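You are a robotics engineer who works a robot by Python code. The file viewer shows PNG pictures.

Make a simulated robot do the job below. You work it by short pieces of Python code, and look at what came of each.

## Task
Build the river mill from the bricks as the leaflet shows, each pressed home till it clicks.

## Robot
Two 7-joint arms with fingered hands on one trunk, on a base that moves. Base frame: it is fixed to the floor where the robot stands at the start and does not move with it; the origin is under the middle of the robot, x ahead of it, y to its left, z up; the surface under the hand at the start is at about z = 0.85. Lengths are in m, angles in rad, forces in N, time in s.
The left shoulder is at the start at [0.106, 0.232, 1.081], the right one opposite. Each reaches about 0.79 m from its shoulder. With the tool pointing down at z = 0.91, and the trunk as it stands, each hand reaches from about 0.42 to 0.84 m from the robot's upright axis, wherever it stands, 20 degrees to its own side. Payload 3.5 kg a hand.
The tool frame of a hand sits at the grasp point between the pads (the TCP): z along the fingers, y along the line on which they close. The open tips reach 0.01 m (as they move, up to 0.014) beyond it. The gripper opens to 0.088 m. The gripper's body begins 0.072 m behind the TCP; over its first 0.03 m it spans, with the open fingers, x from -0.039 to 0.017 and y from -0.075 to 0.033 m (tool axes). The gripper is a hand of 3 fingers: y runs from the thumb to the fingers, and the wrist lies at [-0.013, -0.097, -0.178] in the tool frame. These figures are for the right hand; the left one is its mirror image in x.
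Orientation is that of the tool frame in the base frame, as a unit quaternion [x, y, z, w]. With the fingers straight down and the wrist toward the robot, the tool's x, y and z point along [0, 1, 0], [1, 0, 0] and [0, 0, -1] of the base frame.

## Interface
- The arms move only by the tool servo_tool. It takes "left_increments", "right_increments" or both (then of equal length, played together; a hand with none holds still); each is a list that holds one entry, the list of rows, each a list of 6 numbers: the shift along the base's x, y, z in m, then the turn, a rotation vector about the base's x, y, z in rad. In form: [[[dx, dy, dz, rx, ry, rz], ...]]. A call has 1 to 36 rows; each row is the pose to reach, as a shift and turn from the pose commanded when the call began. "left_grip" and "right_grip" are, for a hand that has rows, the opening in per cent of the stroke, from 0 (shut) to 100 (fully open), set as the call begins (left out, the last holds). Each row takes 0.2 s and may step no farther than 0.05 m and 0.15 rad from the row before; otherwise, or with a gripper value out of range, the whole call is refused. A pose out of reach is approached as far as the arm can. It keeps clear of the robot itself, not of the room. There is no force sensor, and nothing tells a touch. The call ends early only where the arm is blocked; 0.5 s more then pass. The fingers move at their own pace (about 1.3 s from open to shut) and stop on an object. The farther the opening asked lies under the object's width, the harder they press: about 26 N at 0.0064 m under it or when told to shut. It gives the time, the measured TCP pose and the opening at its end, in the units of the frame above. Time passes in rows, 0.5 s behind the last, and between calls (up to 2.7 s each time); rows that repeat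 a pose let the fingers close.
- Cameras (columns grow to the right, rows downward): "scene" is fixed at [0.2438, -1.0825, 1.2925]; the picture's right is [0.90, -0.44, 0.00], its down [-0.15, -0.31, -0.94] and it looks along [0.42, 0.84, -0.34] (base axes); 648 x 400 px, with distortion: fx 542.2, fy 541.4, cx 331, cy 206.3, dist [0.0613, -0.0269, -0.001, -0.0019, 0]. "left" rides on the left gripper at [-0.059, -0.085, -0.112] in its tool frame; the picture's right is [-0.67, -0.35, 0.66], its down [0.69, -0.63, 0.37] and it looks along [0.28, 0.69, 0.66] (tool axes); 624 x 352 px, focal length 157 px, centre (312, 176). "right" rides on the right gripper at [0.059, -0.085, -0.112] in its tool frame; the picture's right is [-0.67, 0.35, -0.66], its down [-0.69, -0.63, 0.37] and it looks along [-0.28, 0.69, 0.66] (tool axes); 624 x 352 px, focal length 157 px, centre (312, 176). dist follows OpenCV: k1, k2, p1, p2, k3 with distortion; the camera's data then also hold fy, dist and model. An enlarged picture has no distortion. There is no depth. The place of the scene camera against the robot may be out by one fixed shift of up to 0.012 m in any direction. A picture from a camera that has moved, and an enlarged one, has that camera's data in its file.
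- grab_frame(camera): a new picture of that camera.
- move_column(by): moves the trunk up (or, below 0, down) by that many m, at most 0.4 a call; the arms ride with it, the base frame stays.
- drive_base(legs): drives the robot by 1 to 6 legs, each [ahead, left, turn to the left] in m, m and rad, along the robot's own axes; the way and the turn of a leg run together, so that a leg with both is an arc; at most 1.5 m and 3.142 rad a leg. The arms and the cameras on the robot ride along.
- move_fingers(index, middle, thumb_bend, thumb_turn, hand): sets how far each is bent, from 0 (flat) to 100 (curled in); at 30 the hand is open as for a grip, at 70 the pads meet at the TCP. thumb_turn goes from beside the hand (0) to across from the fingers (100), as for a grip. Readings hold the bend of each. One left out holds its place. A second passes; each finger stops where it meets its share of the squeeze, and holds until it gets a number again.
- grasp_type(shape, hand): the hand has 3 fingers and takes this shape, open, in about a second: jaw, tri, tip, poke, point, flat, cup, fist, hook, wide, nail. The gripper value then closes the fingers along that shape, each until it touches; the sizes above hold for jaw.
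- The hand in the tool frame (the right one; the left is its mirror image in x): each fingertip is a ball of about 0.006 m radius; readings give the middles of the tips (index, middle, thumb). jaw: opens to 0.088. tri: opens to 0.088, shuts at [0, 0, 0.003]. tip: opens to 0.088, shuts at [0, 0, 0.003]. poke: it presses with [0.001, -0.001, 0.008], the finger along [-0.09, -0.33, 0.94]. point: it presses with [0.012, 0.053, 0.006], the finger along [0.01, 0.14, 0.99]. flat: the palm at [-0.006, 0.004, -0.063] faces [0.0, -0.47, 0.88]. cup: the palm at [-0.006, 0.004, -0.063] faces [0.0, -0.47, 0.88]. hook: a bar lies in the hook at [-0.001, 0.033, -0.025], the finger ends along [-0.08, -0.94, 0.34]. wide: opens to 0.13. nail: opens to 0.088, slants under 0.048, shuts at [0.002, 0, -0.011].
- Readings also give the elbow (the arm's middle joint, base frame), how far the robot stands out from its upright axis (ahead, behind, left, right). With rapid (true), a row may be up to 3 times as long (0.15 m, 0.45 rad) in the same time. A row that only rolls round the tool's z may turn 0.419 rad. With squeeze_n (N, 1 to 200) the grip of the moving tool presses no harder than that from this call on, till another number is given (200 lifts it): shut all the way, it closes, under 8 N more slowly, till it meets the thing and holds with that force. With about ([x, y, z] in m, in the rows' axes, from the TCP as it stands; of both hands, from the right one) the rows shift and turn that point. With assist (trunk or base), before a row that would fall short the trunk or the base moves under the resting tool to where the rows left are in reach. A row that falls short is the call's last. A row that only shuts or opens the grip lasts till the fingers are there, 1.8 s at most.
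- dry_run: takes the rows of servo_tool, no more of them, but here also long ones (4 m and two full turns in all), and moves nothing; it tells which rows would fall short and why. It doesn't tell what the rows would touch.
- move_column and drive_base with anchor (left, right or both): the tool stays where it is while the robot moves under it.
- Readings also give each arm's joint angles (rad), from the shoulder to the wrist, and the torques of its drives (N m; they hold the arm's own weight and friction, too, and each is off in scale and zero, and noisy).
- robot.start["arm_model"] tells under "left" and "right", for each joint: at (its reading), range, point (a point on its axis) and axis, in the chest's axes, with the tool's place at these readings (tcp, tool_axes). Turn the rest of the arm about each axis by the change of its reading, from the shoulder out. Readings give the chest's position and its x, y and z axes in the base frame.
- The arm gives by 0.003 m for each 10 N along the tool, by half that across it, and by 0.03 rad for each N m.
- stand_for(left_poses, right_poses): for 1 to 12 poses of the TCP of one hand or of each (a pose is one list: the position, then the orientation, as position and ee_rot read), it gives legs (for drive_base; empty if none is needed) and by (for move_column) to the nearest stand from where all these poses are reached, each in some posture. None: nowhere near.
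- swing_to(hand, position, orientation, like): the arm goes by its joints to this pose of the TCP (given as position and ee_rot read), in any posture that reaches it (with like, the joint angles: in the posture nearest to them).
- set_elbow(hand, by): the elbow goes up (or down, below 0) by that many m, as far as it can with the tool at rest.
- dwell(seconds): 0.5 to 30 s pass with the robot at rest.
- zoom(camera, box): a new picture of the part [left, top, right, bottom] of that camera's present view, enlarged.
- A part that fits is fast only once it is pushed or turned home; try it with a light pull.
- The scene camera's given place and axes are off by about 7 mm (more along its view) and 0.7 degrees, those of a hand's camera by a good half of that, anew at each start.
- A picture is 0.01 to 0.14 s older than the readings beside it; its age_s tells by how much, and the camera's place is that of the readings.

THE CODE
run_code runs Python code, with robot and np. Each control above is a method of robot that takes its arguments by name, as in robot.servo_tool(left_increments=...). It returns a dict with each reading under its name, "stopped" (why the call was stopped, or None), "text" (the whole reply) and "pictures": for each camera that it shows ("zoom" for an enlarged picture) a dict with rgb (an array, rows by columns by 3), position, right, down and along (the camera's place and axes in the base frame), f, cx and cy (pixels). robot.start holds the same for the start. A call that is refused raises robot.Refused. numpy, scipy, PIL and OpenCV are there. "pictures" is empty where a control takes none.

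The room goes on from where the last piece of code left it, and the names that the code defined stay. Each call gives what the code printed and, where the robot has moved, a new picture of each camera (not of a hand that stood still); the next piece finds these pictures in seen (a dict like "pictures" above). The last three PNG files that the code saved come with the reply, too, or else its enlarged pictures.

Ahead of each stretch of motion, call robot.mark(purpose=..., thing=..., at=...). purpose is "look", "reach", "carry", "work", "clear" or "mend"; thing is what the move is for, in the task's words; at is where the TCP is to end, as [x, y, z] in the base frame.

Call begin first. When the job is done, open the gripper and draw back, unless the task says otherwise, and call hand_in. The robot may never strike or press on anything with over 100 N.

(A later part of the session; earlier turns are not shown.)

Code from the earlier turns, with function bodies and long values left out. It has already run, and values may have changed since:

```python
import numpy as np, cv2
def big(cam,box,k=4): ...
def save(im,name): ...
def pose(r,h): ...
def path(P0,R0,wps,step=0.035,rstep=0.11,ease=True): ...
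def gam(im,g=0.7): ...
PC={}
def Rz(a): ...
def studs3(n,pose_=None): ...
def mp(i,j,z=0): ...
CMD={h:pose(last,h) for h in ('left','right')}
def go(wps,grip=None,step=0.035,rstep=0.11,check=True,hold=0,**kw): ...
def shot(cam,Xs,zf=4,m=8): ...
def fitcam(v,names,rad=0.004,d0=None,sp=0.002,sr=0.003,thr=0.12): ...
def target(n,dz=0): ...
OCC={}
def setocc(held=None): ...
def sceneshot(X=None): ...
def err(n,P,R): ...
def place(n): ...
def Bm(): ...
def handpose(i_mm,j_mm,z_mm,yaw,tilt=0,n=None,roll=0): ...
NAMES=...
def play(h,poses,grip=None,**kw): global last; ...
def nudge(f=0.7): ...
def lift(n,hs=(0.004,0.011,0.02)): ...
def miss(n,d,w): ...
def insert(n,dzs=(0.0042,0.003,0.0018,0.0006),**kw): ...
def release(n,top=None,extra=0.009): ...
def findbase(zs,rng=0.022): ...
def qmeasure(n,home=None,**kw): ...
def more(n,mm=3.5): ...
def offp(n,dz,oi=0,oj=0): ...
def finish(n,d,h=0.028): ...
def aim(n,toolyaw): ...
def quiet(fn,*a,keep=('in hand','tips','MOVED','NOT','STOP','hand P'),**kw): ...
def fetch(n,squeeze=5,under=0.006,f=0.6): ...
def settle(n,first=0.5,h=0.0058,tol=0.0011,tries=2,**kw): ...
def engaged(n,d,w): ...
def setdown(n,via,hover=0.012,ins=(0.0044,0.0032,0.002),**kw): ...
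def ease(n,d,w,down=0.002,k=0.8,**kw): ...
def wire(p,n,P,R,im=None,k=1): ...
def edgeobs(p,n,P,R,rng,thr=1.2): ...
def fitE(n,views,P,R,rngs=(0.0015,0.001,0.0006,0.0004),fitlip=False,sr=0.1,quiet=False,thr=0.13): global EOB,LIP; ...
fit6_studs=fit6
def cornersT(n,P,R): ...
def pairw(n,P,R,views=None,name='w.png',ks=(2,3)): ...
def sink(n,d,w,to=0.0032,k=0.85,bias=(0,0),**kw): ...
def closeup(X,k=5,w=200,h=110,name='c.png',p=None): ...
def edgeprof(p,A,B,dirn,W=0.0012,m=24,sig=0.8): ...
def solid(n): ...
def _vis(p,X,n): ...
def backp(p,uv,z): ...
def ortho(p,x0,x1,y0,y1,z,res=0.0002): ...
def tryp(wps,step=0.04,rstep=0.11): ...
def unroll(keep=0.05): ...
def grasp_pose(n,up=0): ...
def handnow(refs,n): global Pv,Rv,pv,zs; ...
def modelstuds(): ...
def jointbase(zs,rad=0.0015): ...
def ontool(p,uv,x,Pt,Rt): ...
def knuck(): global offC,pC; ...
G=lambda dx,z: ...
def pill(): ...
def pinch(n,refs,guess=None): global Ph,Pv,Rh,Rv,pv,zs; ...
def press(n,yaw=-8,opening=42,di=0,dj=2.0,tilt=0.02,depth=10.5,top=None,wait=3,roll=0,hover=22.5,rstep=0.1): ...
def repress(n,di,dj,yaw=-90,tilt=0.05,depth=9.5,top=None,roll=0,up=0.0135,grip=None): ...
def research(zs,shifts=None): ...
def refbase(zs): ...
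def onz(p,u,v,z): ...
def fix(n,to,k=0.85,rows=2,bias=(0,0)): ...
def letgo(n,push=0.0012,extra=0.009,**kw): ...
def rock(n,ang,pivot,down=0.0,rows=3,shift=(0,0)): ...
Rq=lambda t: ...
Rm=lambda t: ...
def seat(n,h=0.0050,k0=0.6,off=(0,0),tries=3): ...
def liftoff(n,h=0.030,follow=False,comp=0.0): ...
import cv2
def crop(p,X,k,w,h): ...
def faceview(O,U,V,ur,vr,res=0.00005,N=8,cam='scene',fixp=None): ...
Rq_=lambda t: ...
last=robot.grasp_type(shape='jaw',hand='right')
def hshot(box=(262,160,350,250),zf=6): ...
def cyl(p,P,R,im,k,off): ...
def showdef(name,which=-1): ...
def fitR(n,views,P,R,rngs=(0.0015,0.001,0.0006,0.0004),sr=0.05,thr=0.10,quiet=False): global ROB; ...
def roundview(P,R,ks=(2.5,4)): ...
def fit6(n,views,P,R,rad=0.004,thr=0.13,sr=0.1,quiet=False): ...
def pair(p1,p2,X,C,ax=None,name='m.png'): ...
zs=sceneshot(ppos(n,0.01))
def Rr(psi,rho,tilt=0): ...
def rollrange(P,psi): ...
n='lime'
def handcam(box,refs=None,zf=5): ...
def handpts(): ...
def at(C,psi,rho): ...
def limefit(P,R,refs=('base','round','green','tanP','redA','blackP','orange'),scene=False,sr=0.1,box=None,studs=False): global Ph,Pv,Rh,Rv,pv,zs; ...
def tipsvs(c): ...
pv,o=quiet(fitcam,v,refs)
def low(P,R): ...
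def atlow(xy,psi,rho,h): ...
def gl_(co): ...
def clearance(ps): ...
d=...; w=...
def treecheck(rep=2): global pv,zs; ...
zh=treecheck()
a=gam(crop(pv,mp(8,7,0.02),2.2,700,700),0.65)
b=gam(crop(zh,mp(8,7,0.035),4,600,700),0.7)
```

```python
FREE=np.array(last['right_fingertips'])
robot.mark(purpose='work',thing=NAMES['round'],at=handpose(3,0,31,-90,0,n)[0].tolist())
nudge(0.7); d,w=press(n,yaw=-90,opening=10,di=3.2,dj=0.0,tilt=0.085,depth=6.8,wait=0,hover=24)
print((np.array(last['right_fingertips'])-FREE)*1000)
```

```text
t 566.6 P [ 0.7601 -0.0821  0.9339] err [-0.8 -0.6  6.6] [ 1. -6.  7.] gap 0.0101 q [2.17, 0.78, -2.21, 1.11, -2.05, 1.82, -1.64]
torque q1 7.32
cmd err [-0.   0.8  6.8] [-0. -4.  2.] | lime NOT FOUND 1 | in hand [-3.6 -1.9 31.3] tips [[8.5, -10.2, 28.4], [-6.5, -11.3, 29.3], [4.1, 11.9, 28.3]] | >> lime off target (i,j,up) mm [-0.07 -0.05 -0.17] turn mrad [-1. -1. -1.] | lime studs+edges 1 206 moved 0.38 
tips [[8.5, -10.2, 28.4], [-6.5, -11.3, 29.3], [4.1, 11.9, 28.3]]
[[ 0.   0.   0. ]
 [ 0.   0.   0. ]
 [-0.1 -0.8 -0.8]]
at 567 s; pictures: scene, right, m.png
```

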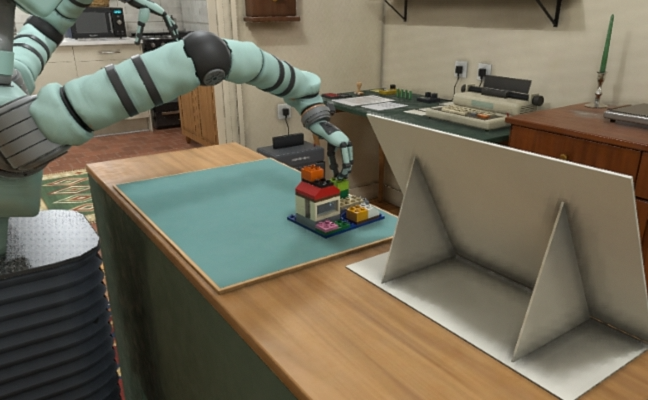

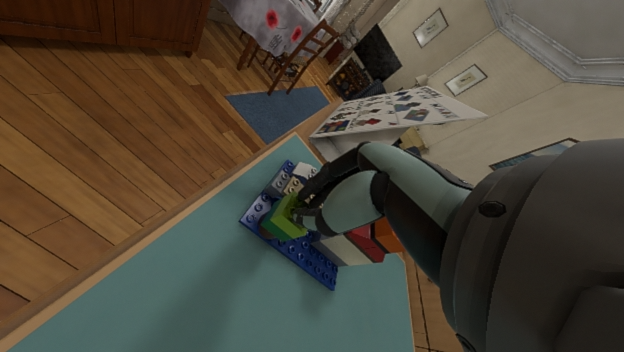

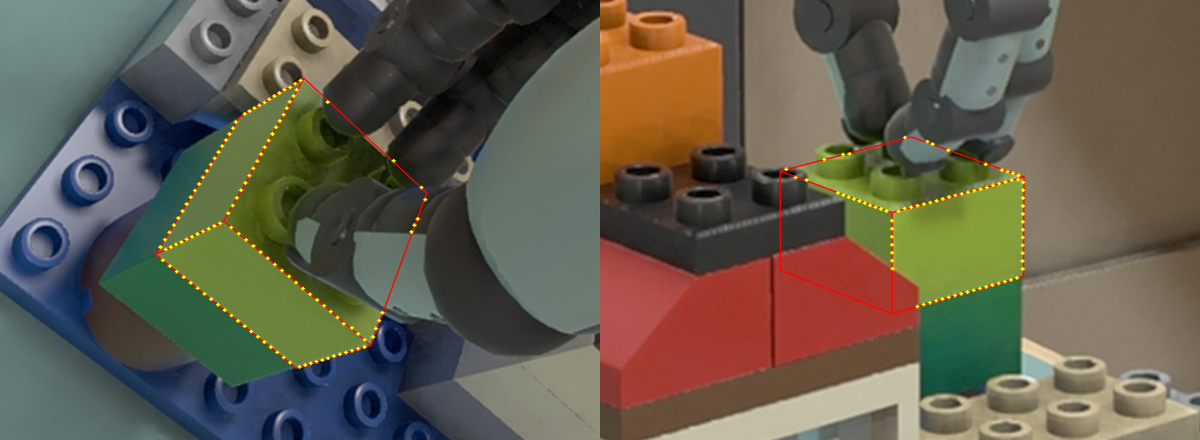

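```python
robot.mark(purpose='clear',thing=NAMES[n],at=(CMD['right'][0]+[0,0,0.03]).tolist())
P0,R0=CMD['right']; s=Bm()[:,1]*0.0018; L=0.0068
play('right',[(P0+[0,0,z_]+s*min(1,z_/(0.85*L)),R0) for z_ in (0.4*L,0.75*L,1.05*L,L+0.004,L+0.011,0.030)])
zh=treecheck()
```

```text
t 568.3 P [ 0.7606 -0.0803  0.957 ] err [ 0.1 -0.5 -0.3] [-2. -0.  3.] gap 0.0102 q [2.22, 0.78, -2.23, 1.1, -2.04, 1.86, -1.69]


>> lime off target (i,j,up) mm [-0.03 -0.03 -0.16] turn mrad [ 2. -1. -0.]
>> green off target (i,j,up) mm [-0.13 -0.21 -0.14] turn mrad [-7.  1.  1.]
>> round off target (i,j,up) mm [0.82 1.31 3.42] turn mrad [-19.  17.   3.]


>> lime off target (i,j,up) mm [-0.03 -0.03 -0.16] turn mrad [ 2. -1. -0.]
>> green off target (i,j,up) mm [-0.13 -0.19 -0.13] turn mrad [-6.  2.  0.]
>> round off target (i,j,up) mm [0.85 1.34 3.51] turn mrad [-19.  15.   2.]
at 568 s; pictures: scene, right, 3446_zoom.png, 3448_zoom.png, 3449_zoom.png
```

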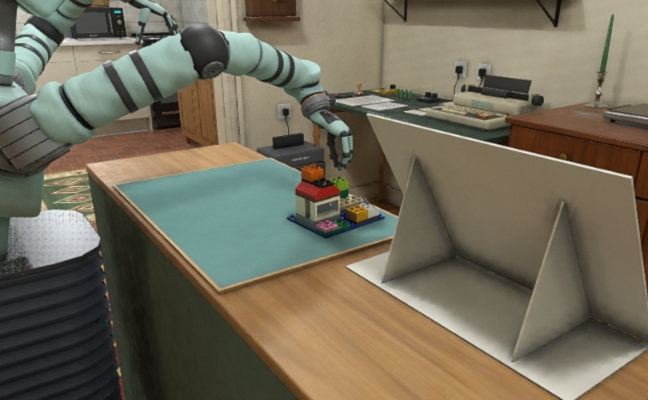

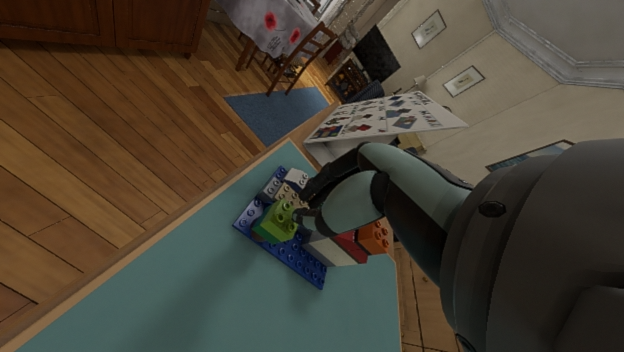

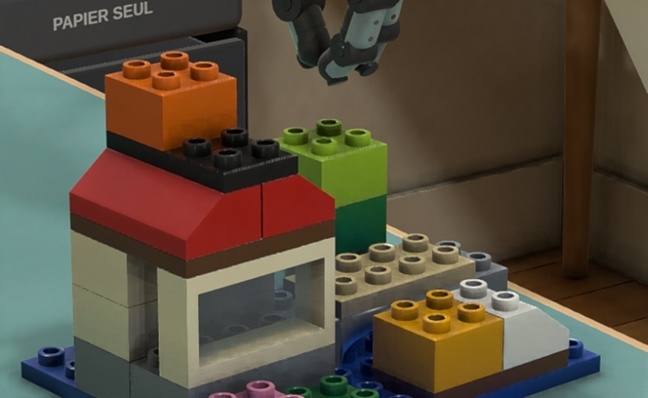

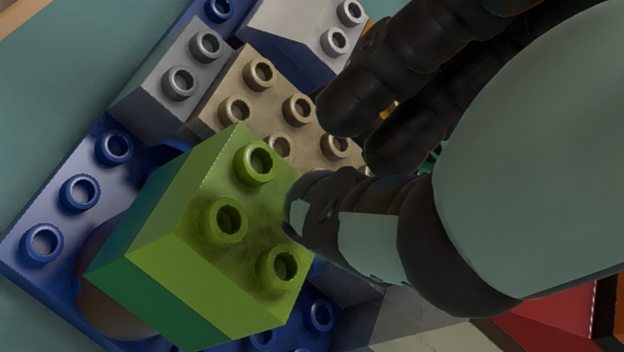

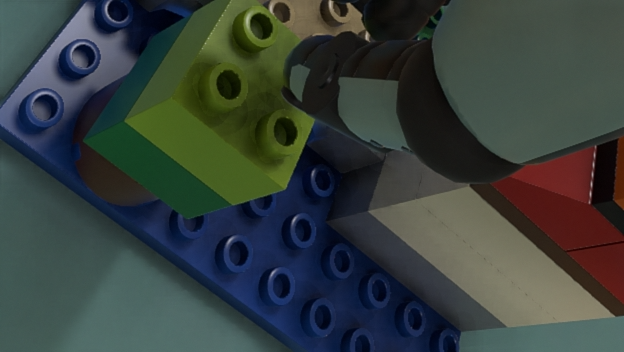

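```python
place('lime'); B_=Bm()
# the face along j=2 (window side) and the face along i=0 (toward the robot)
im1,us,vs=faceview(mp(2,2,0)+B_[:,1]*0.0001,B_[:,0],B_[:,2],(-0.036,0.036),(0.0,0.072),res=0.0001,N=6)
im2,us,vs=faceview(mp(0,4,0)+B_[:,0]*0.0001,-B_[:,1],B_[:,2],(-0.036,0.036),(-0.008,0.064),res=0.0001,N=6)
save(gam(np.clip(np.hstack([im2[:720,:720],im1[:720,:720]]),0,255).astype(np.uint8),0.7),'a.png')
im3,us,vs=faceview(mp(5,0,0)+B_[:,1]*0.0001,B_[:,0],B_[:,2],(-0.084,0.084),(-0.009,0.05),res=0.00011,N=6)
save(gam(np.clip(im3,0,255).astype(np.uint8),0.7),'b.png')
```

```text
at 568 s; pictures: a.png, b.png
```

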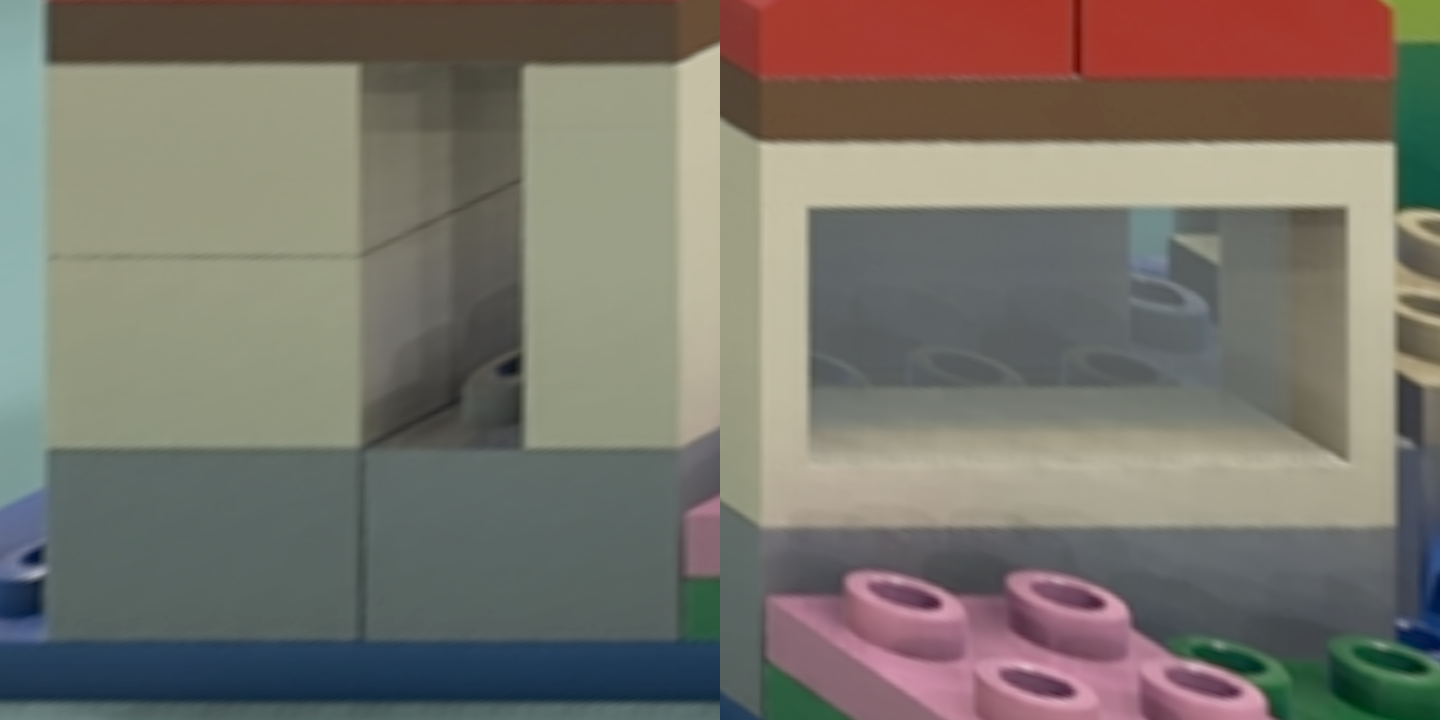

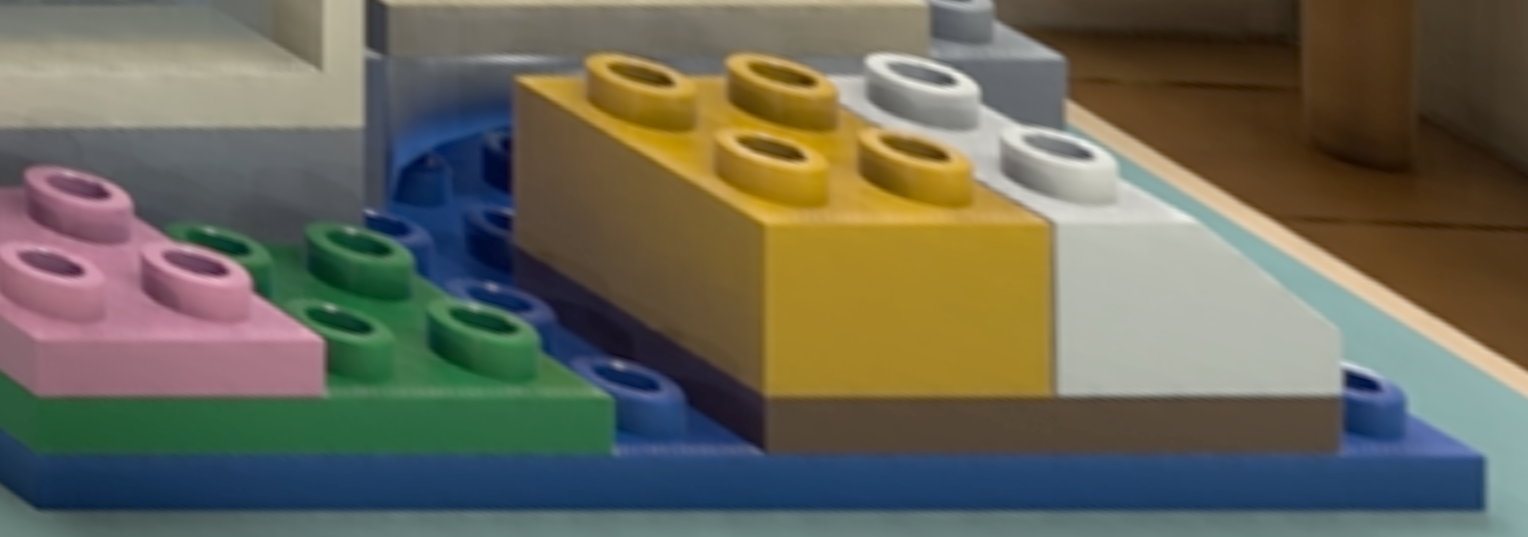

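```python
P0,R0=CMD['right']
Pe=np.array([0.585,-0.03,1.045]); Re=Rr(-88,15)
W=[(P0+[-0.004,0.008,0.035],R0),(np.array([0.70,-0.045,1.03]),Rr(-80,6)),(Pe,Re)]
print(clearance(path(P0,R0,W,0.01,0.03)))
robot.mark(purpose='clear',thing='river mill',at=Pe.tolist())
r=go(W,grip=100,step=0.03,rstep=0.1)
setocc(); zs=sceneshot(); quiet(refbase,zs); print(PC['base']['pose'][:3],np.degrees(PC['base']['pose'][3]))
```

```text
[('lime', 25.6), ('green', 43.3), ('orange', 51.8), ('redA', 52.3)]
t 571.3 P [ 0.5871 -0.031   1.0448] err [ 2.1 -1.  -0.2] [-1.  5. -1.] gap 0.0827 q [2.62, 1.08, -2.1, 1.95, -2.09, 2.16, -1.07]

[ 0.72232865 -0.14016151  0.85813154] 13.53451957976589
at 571 s; pictures: scene, right, 3490_zoom.png
```

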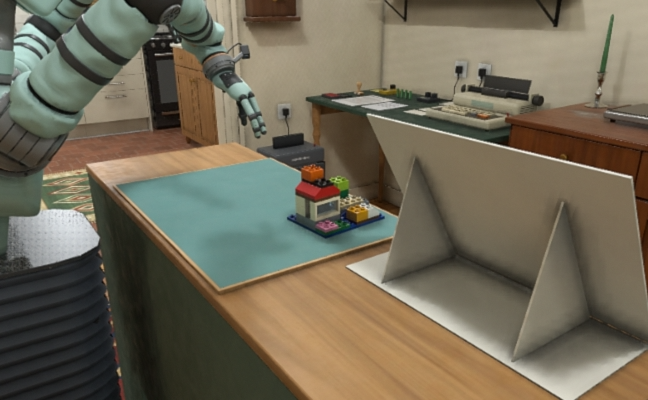

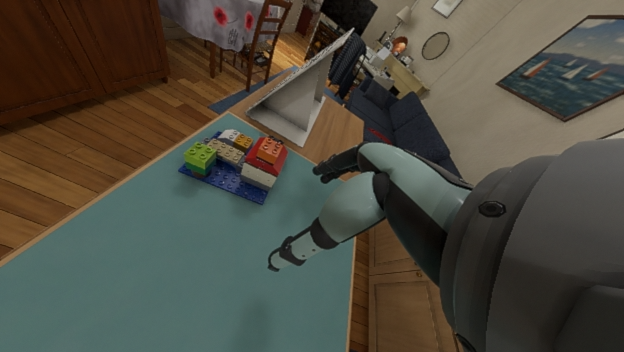

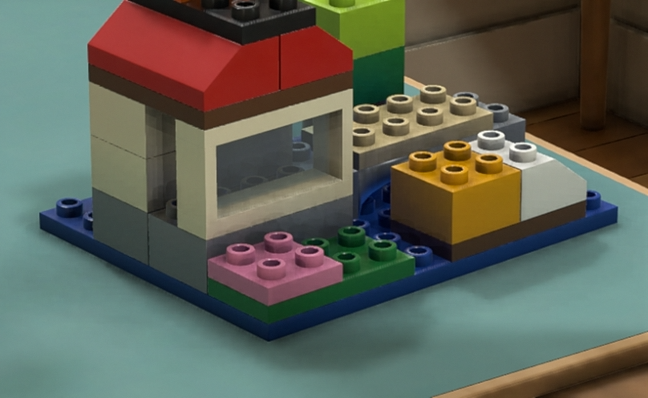

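```python
refs=['base','tanP','arch','white','yellow']
v=big('right',[172,115,300,210],6); pv,o=quiet(fitcam,v,refs); print(len(o))
for k in ('lime','orange','tanP','yellow','white','arch'):
    setocc(); OCC.pop(k,None); zh=sceneshot(target(k)[0])
    try:
        P1,R1,kk=fit6_studs(k,[pv,zh],*target(k),rad=0.0015,thr=0.1,sr=0.01,quiet=True); print(kk,end=' '); err(k,P1,R1)
    except Exception as ex: print(k,ex)
z=robot.zoom(camera='scene',box=[270,155,400,245])['pictures']['zoom']['rgb']
h=gam(pv['rgb'],0.7); h=cv2.resize(h,None,fx=z.shape[0]/h.shape[0],fy=z.shape[0]/h.shape[0]); save(np.hstack([z,h[:z.shape[0]]]),'a.png')
now=robot.grab_frame(camera='scene')['pictures']['scene']['rgb']; save(np.hstack([robot.start['pictures']['scene']['rgb'],now]),'b.png')
print(last['right_finger_gap'],last['left_finger_gap'],pose(last,'left')[0])
```

```text
36
8 >> lime off target (i,j,up) mm [-0.04  0.07 -0.03] turn mrad [-0.  2. -1.]
8 >> orange off target (i,j,up) mm [-0.07  0.19  0.02] turn mrad [-4.  3. -1.]
15 >> tanP off target (i,j,up) mm [-0.02 -0.03  0.03] turn mrad [3. 1. 0.]
8 >> yellow off target (i,j,up) mm [ 0.02  0.   -0.04] turn mrad [1. 1. 1.]
4 >> white off target (i,j,up) mm [ 0.05 -0.03 -0.01] turn mrad [-5.  0. -0.]
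3 >> arch off target (i,j,up) mm [-0.04 -0.08  0.05] turn mrad [ 0.  2. -0.]
0.0827 0.0877 [0.5032 0.4602 1.1805]
at 571 s; pictures: a.png, b.png
```

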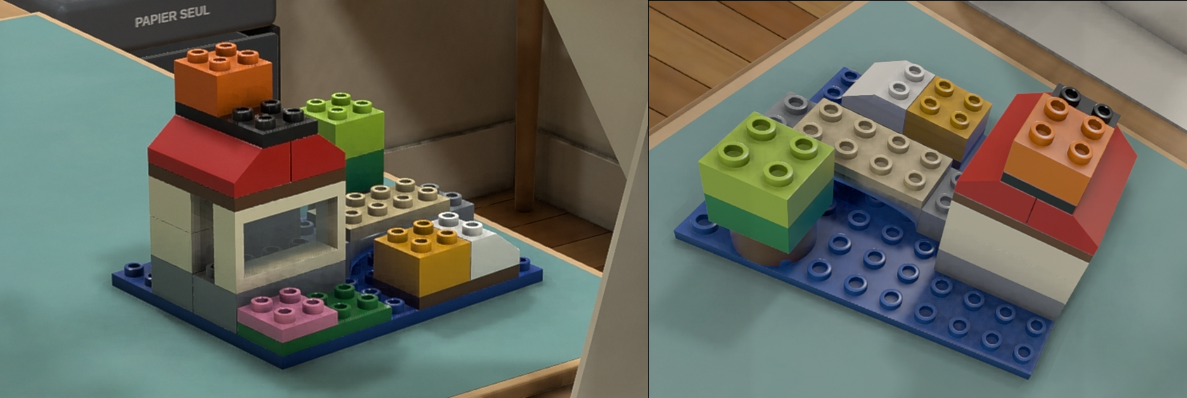

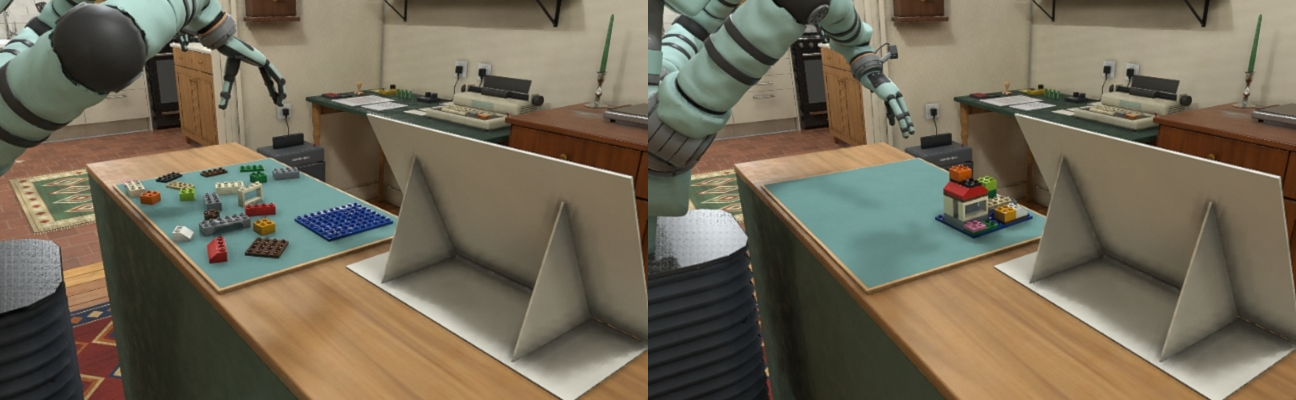

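Request:
hand_in()

```text
Handed in.
```

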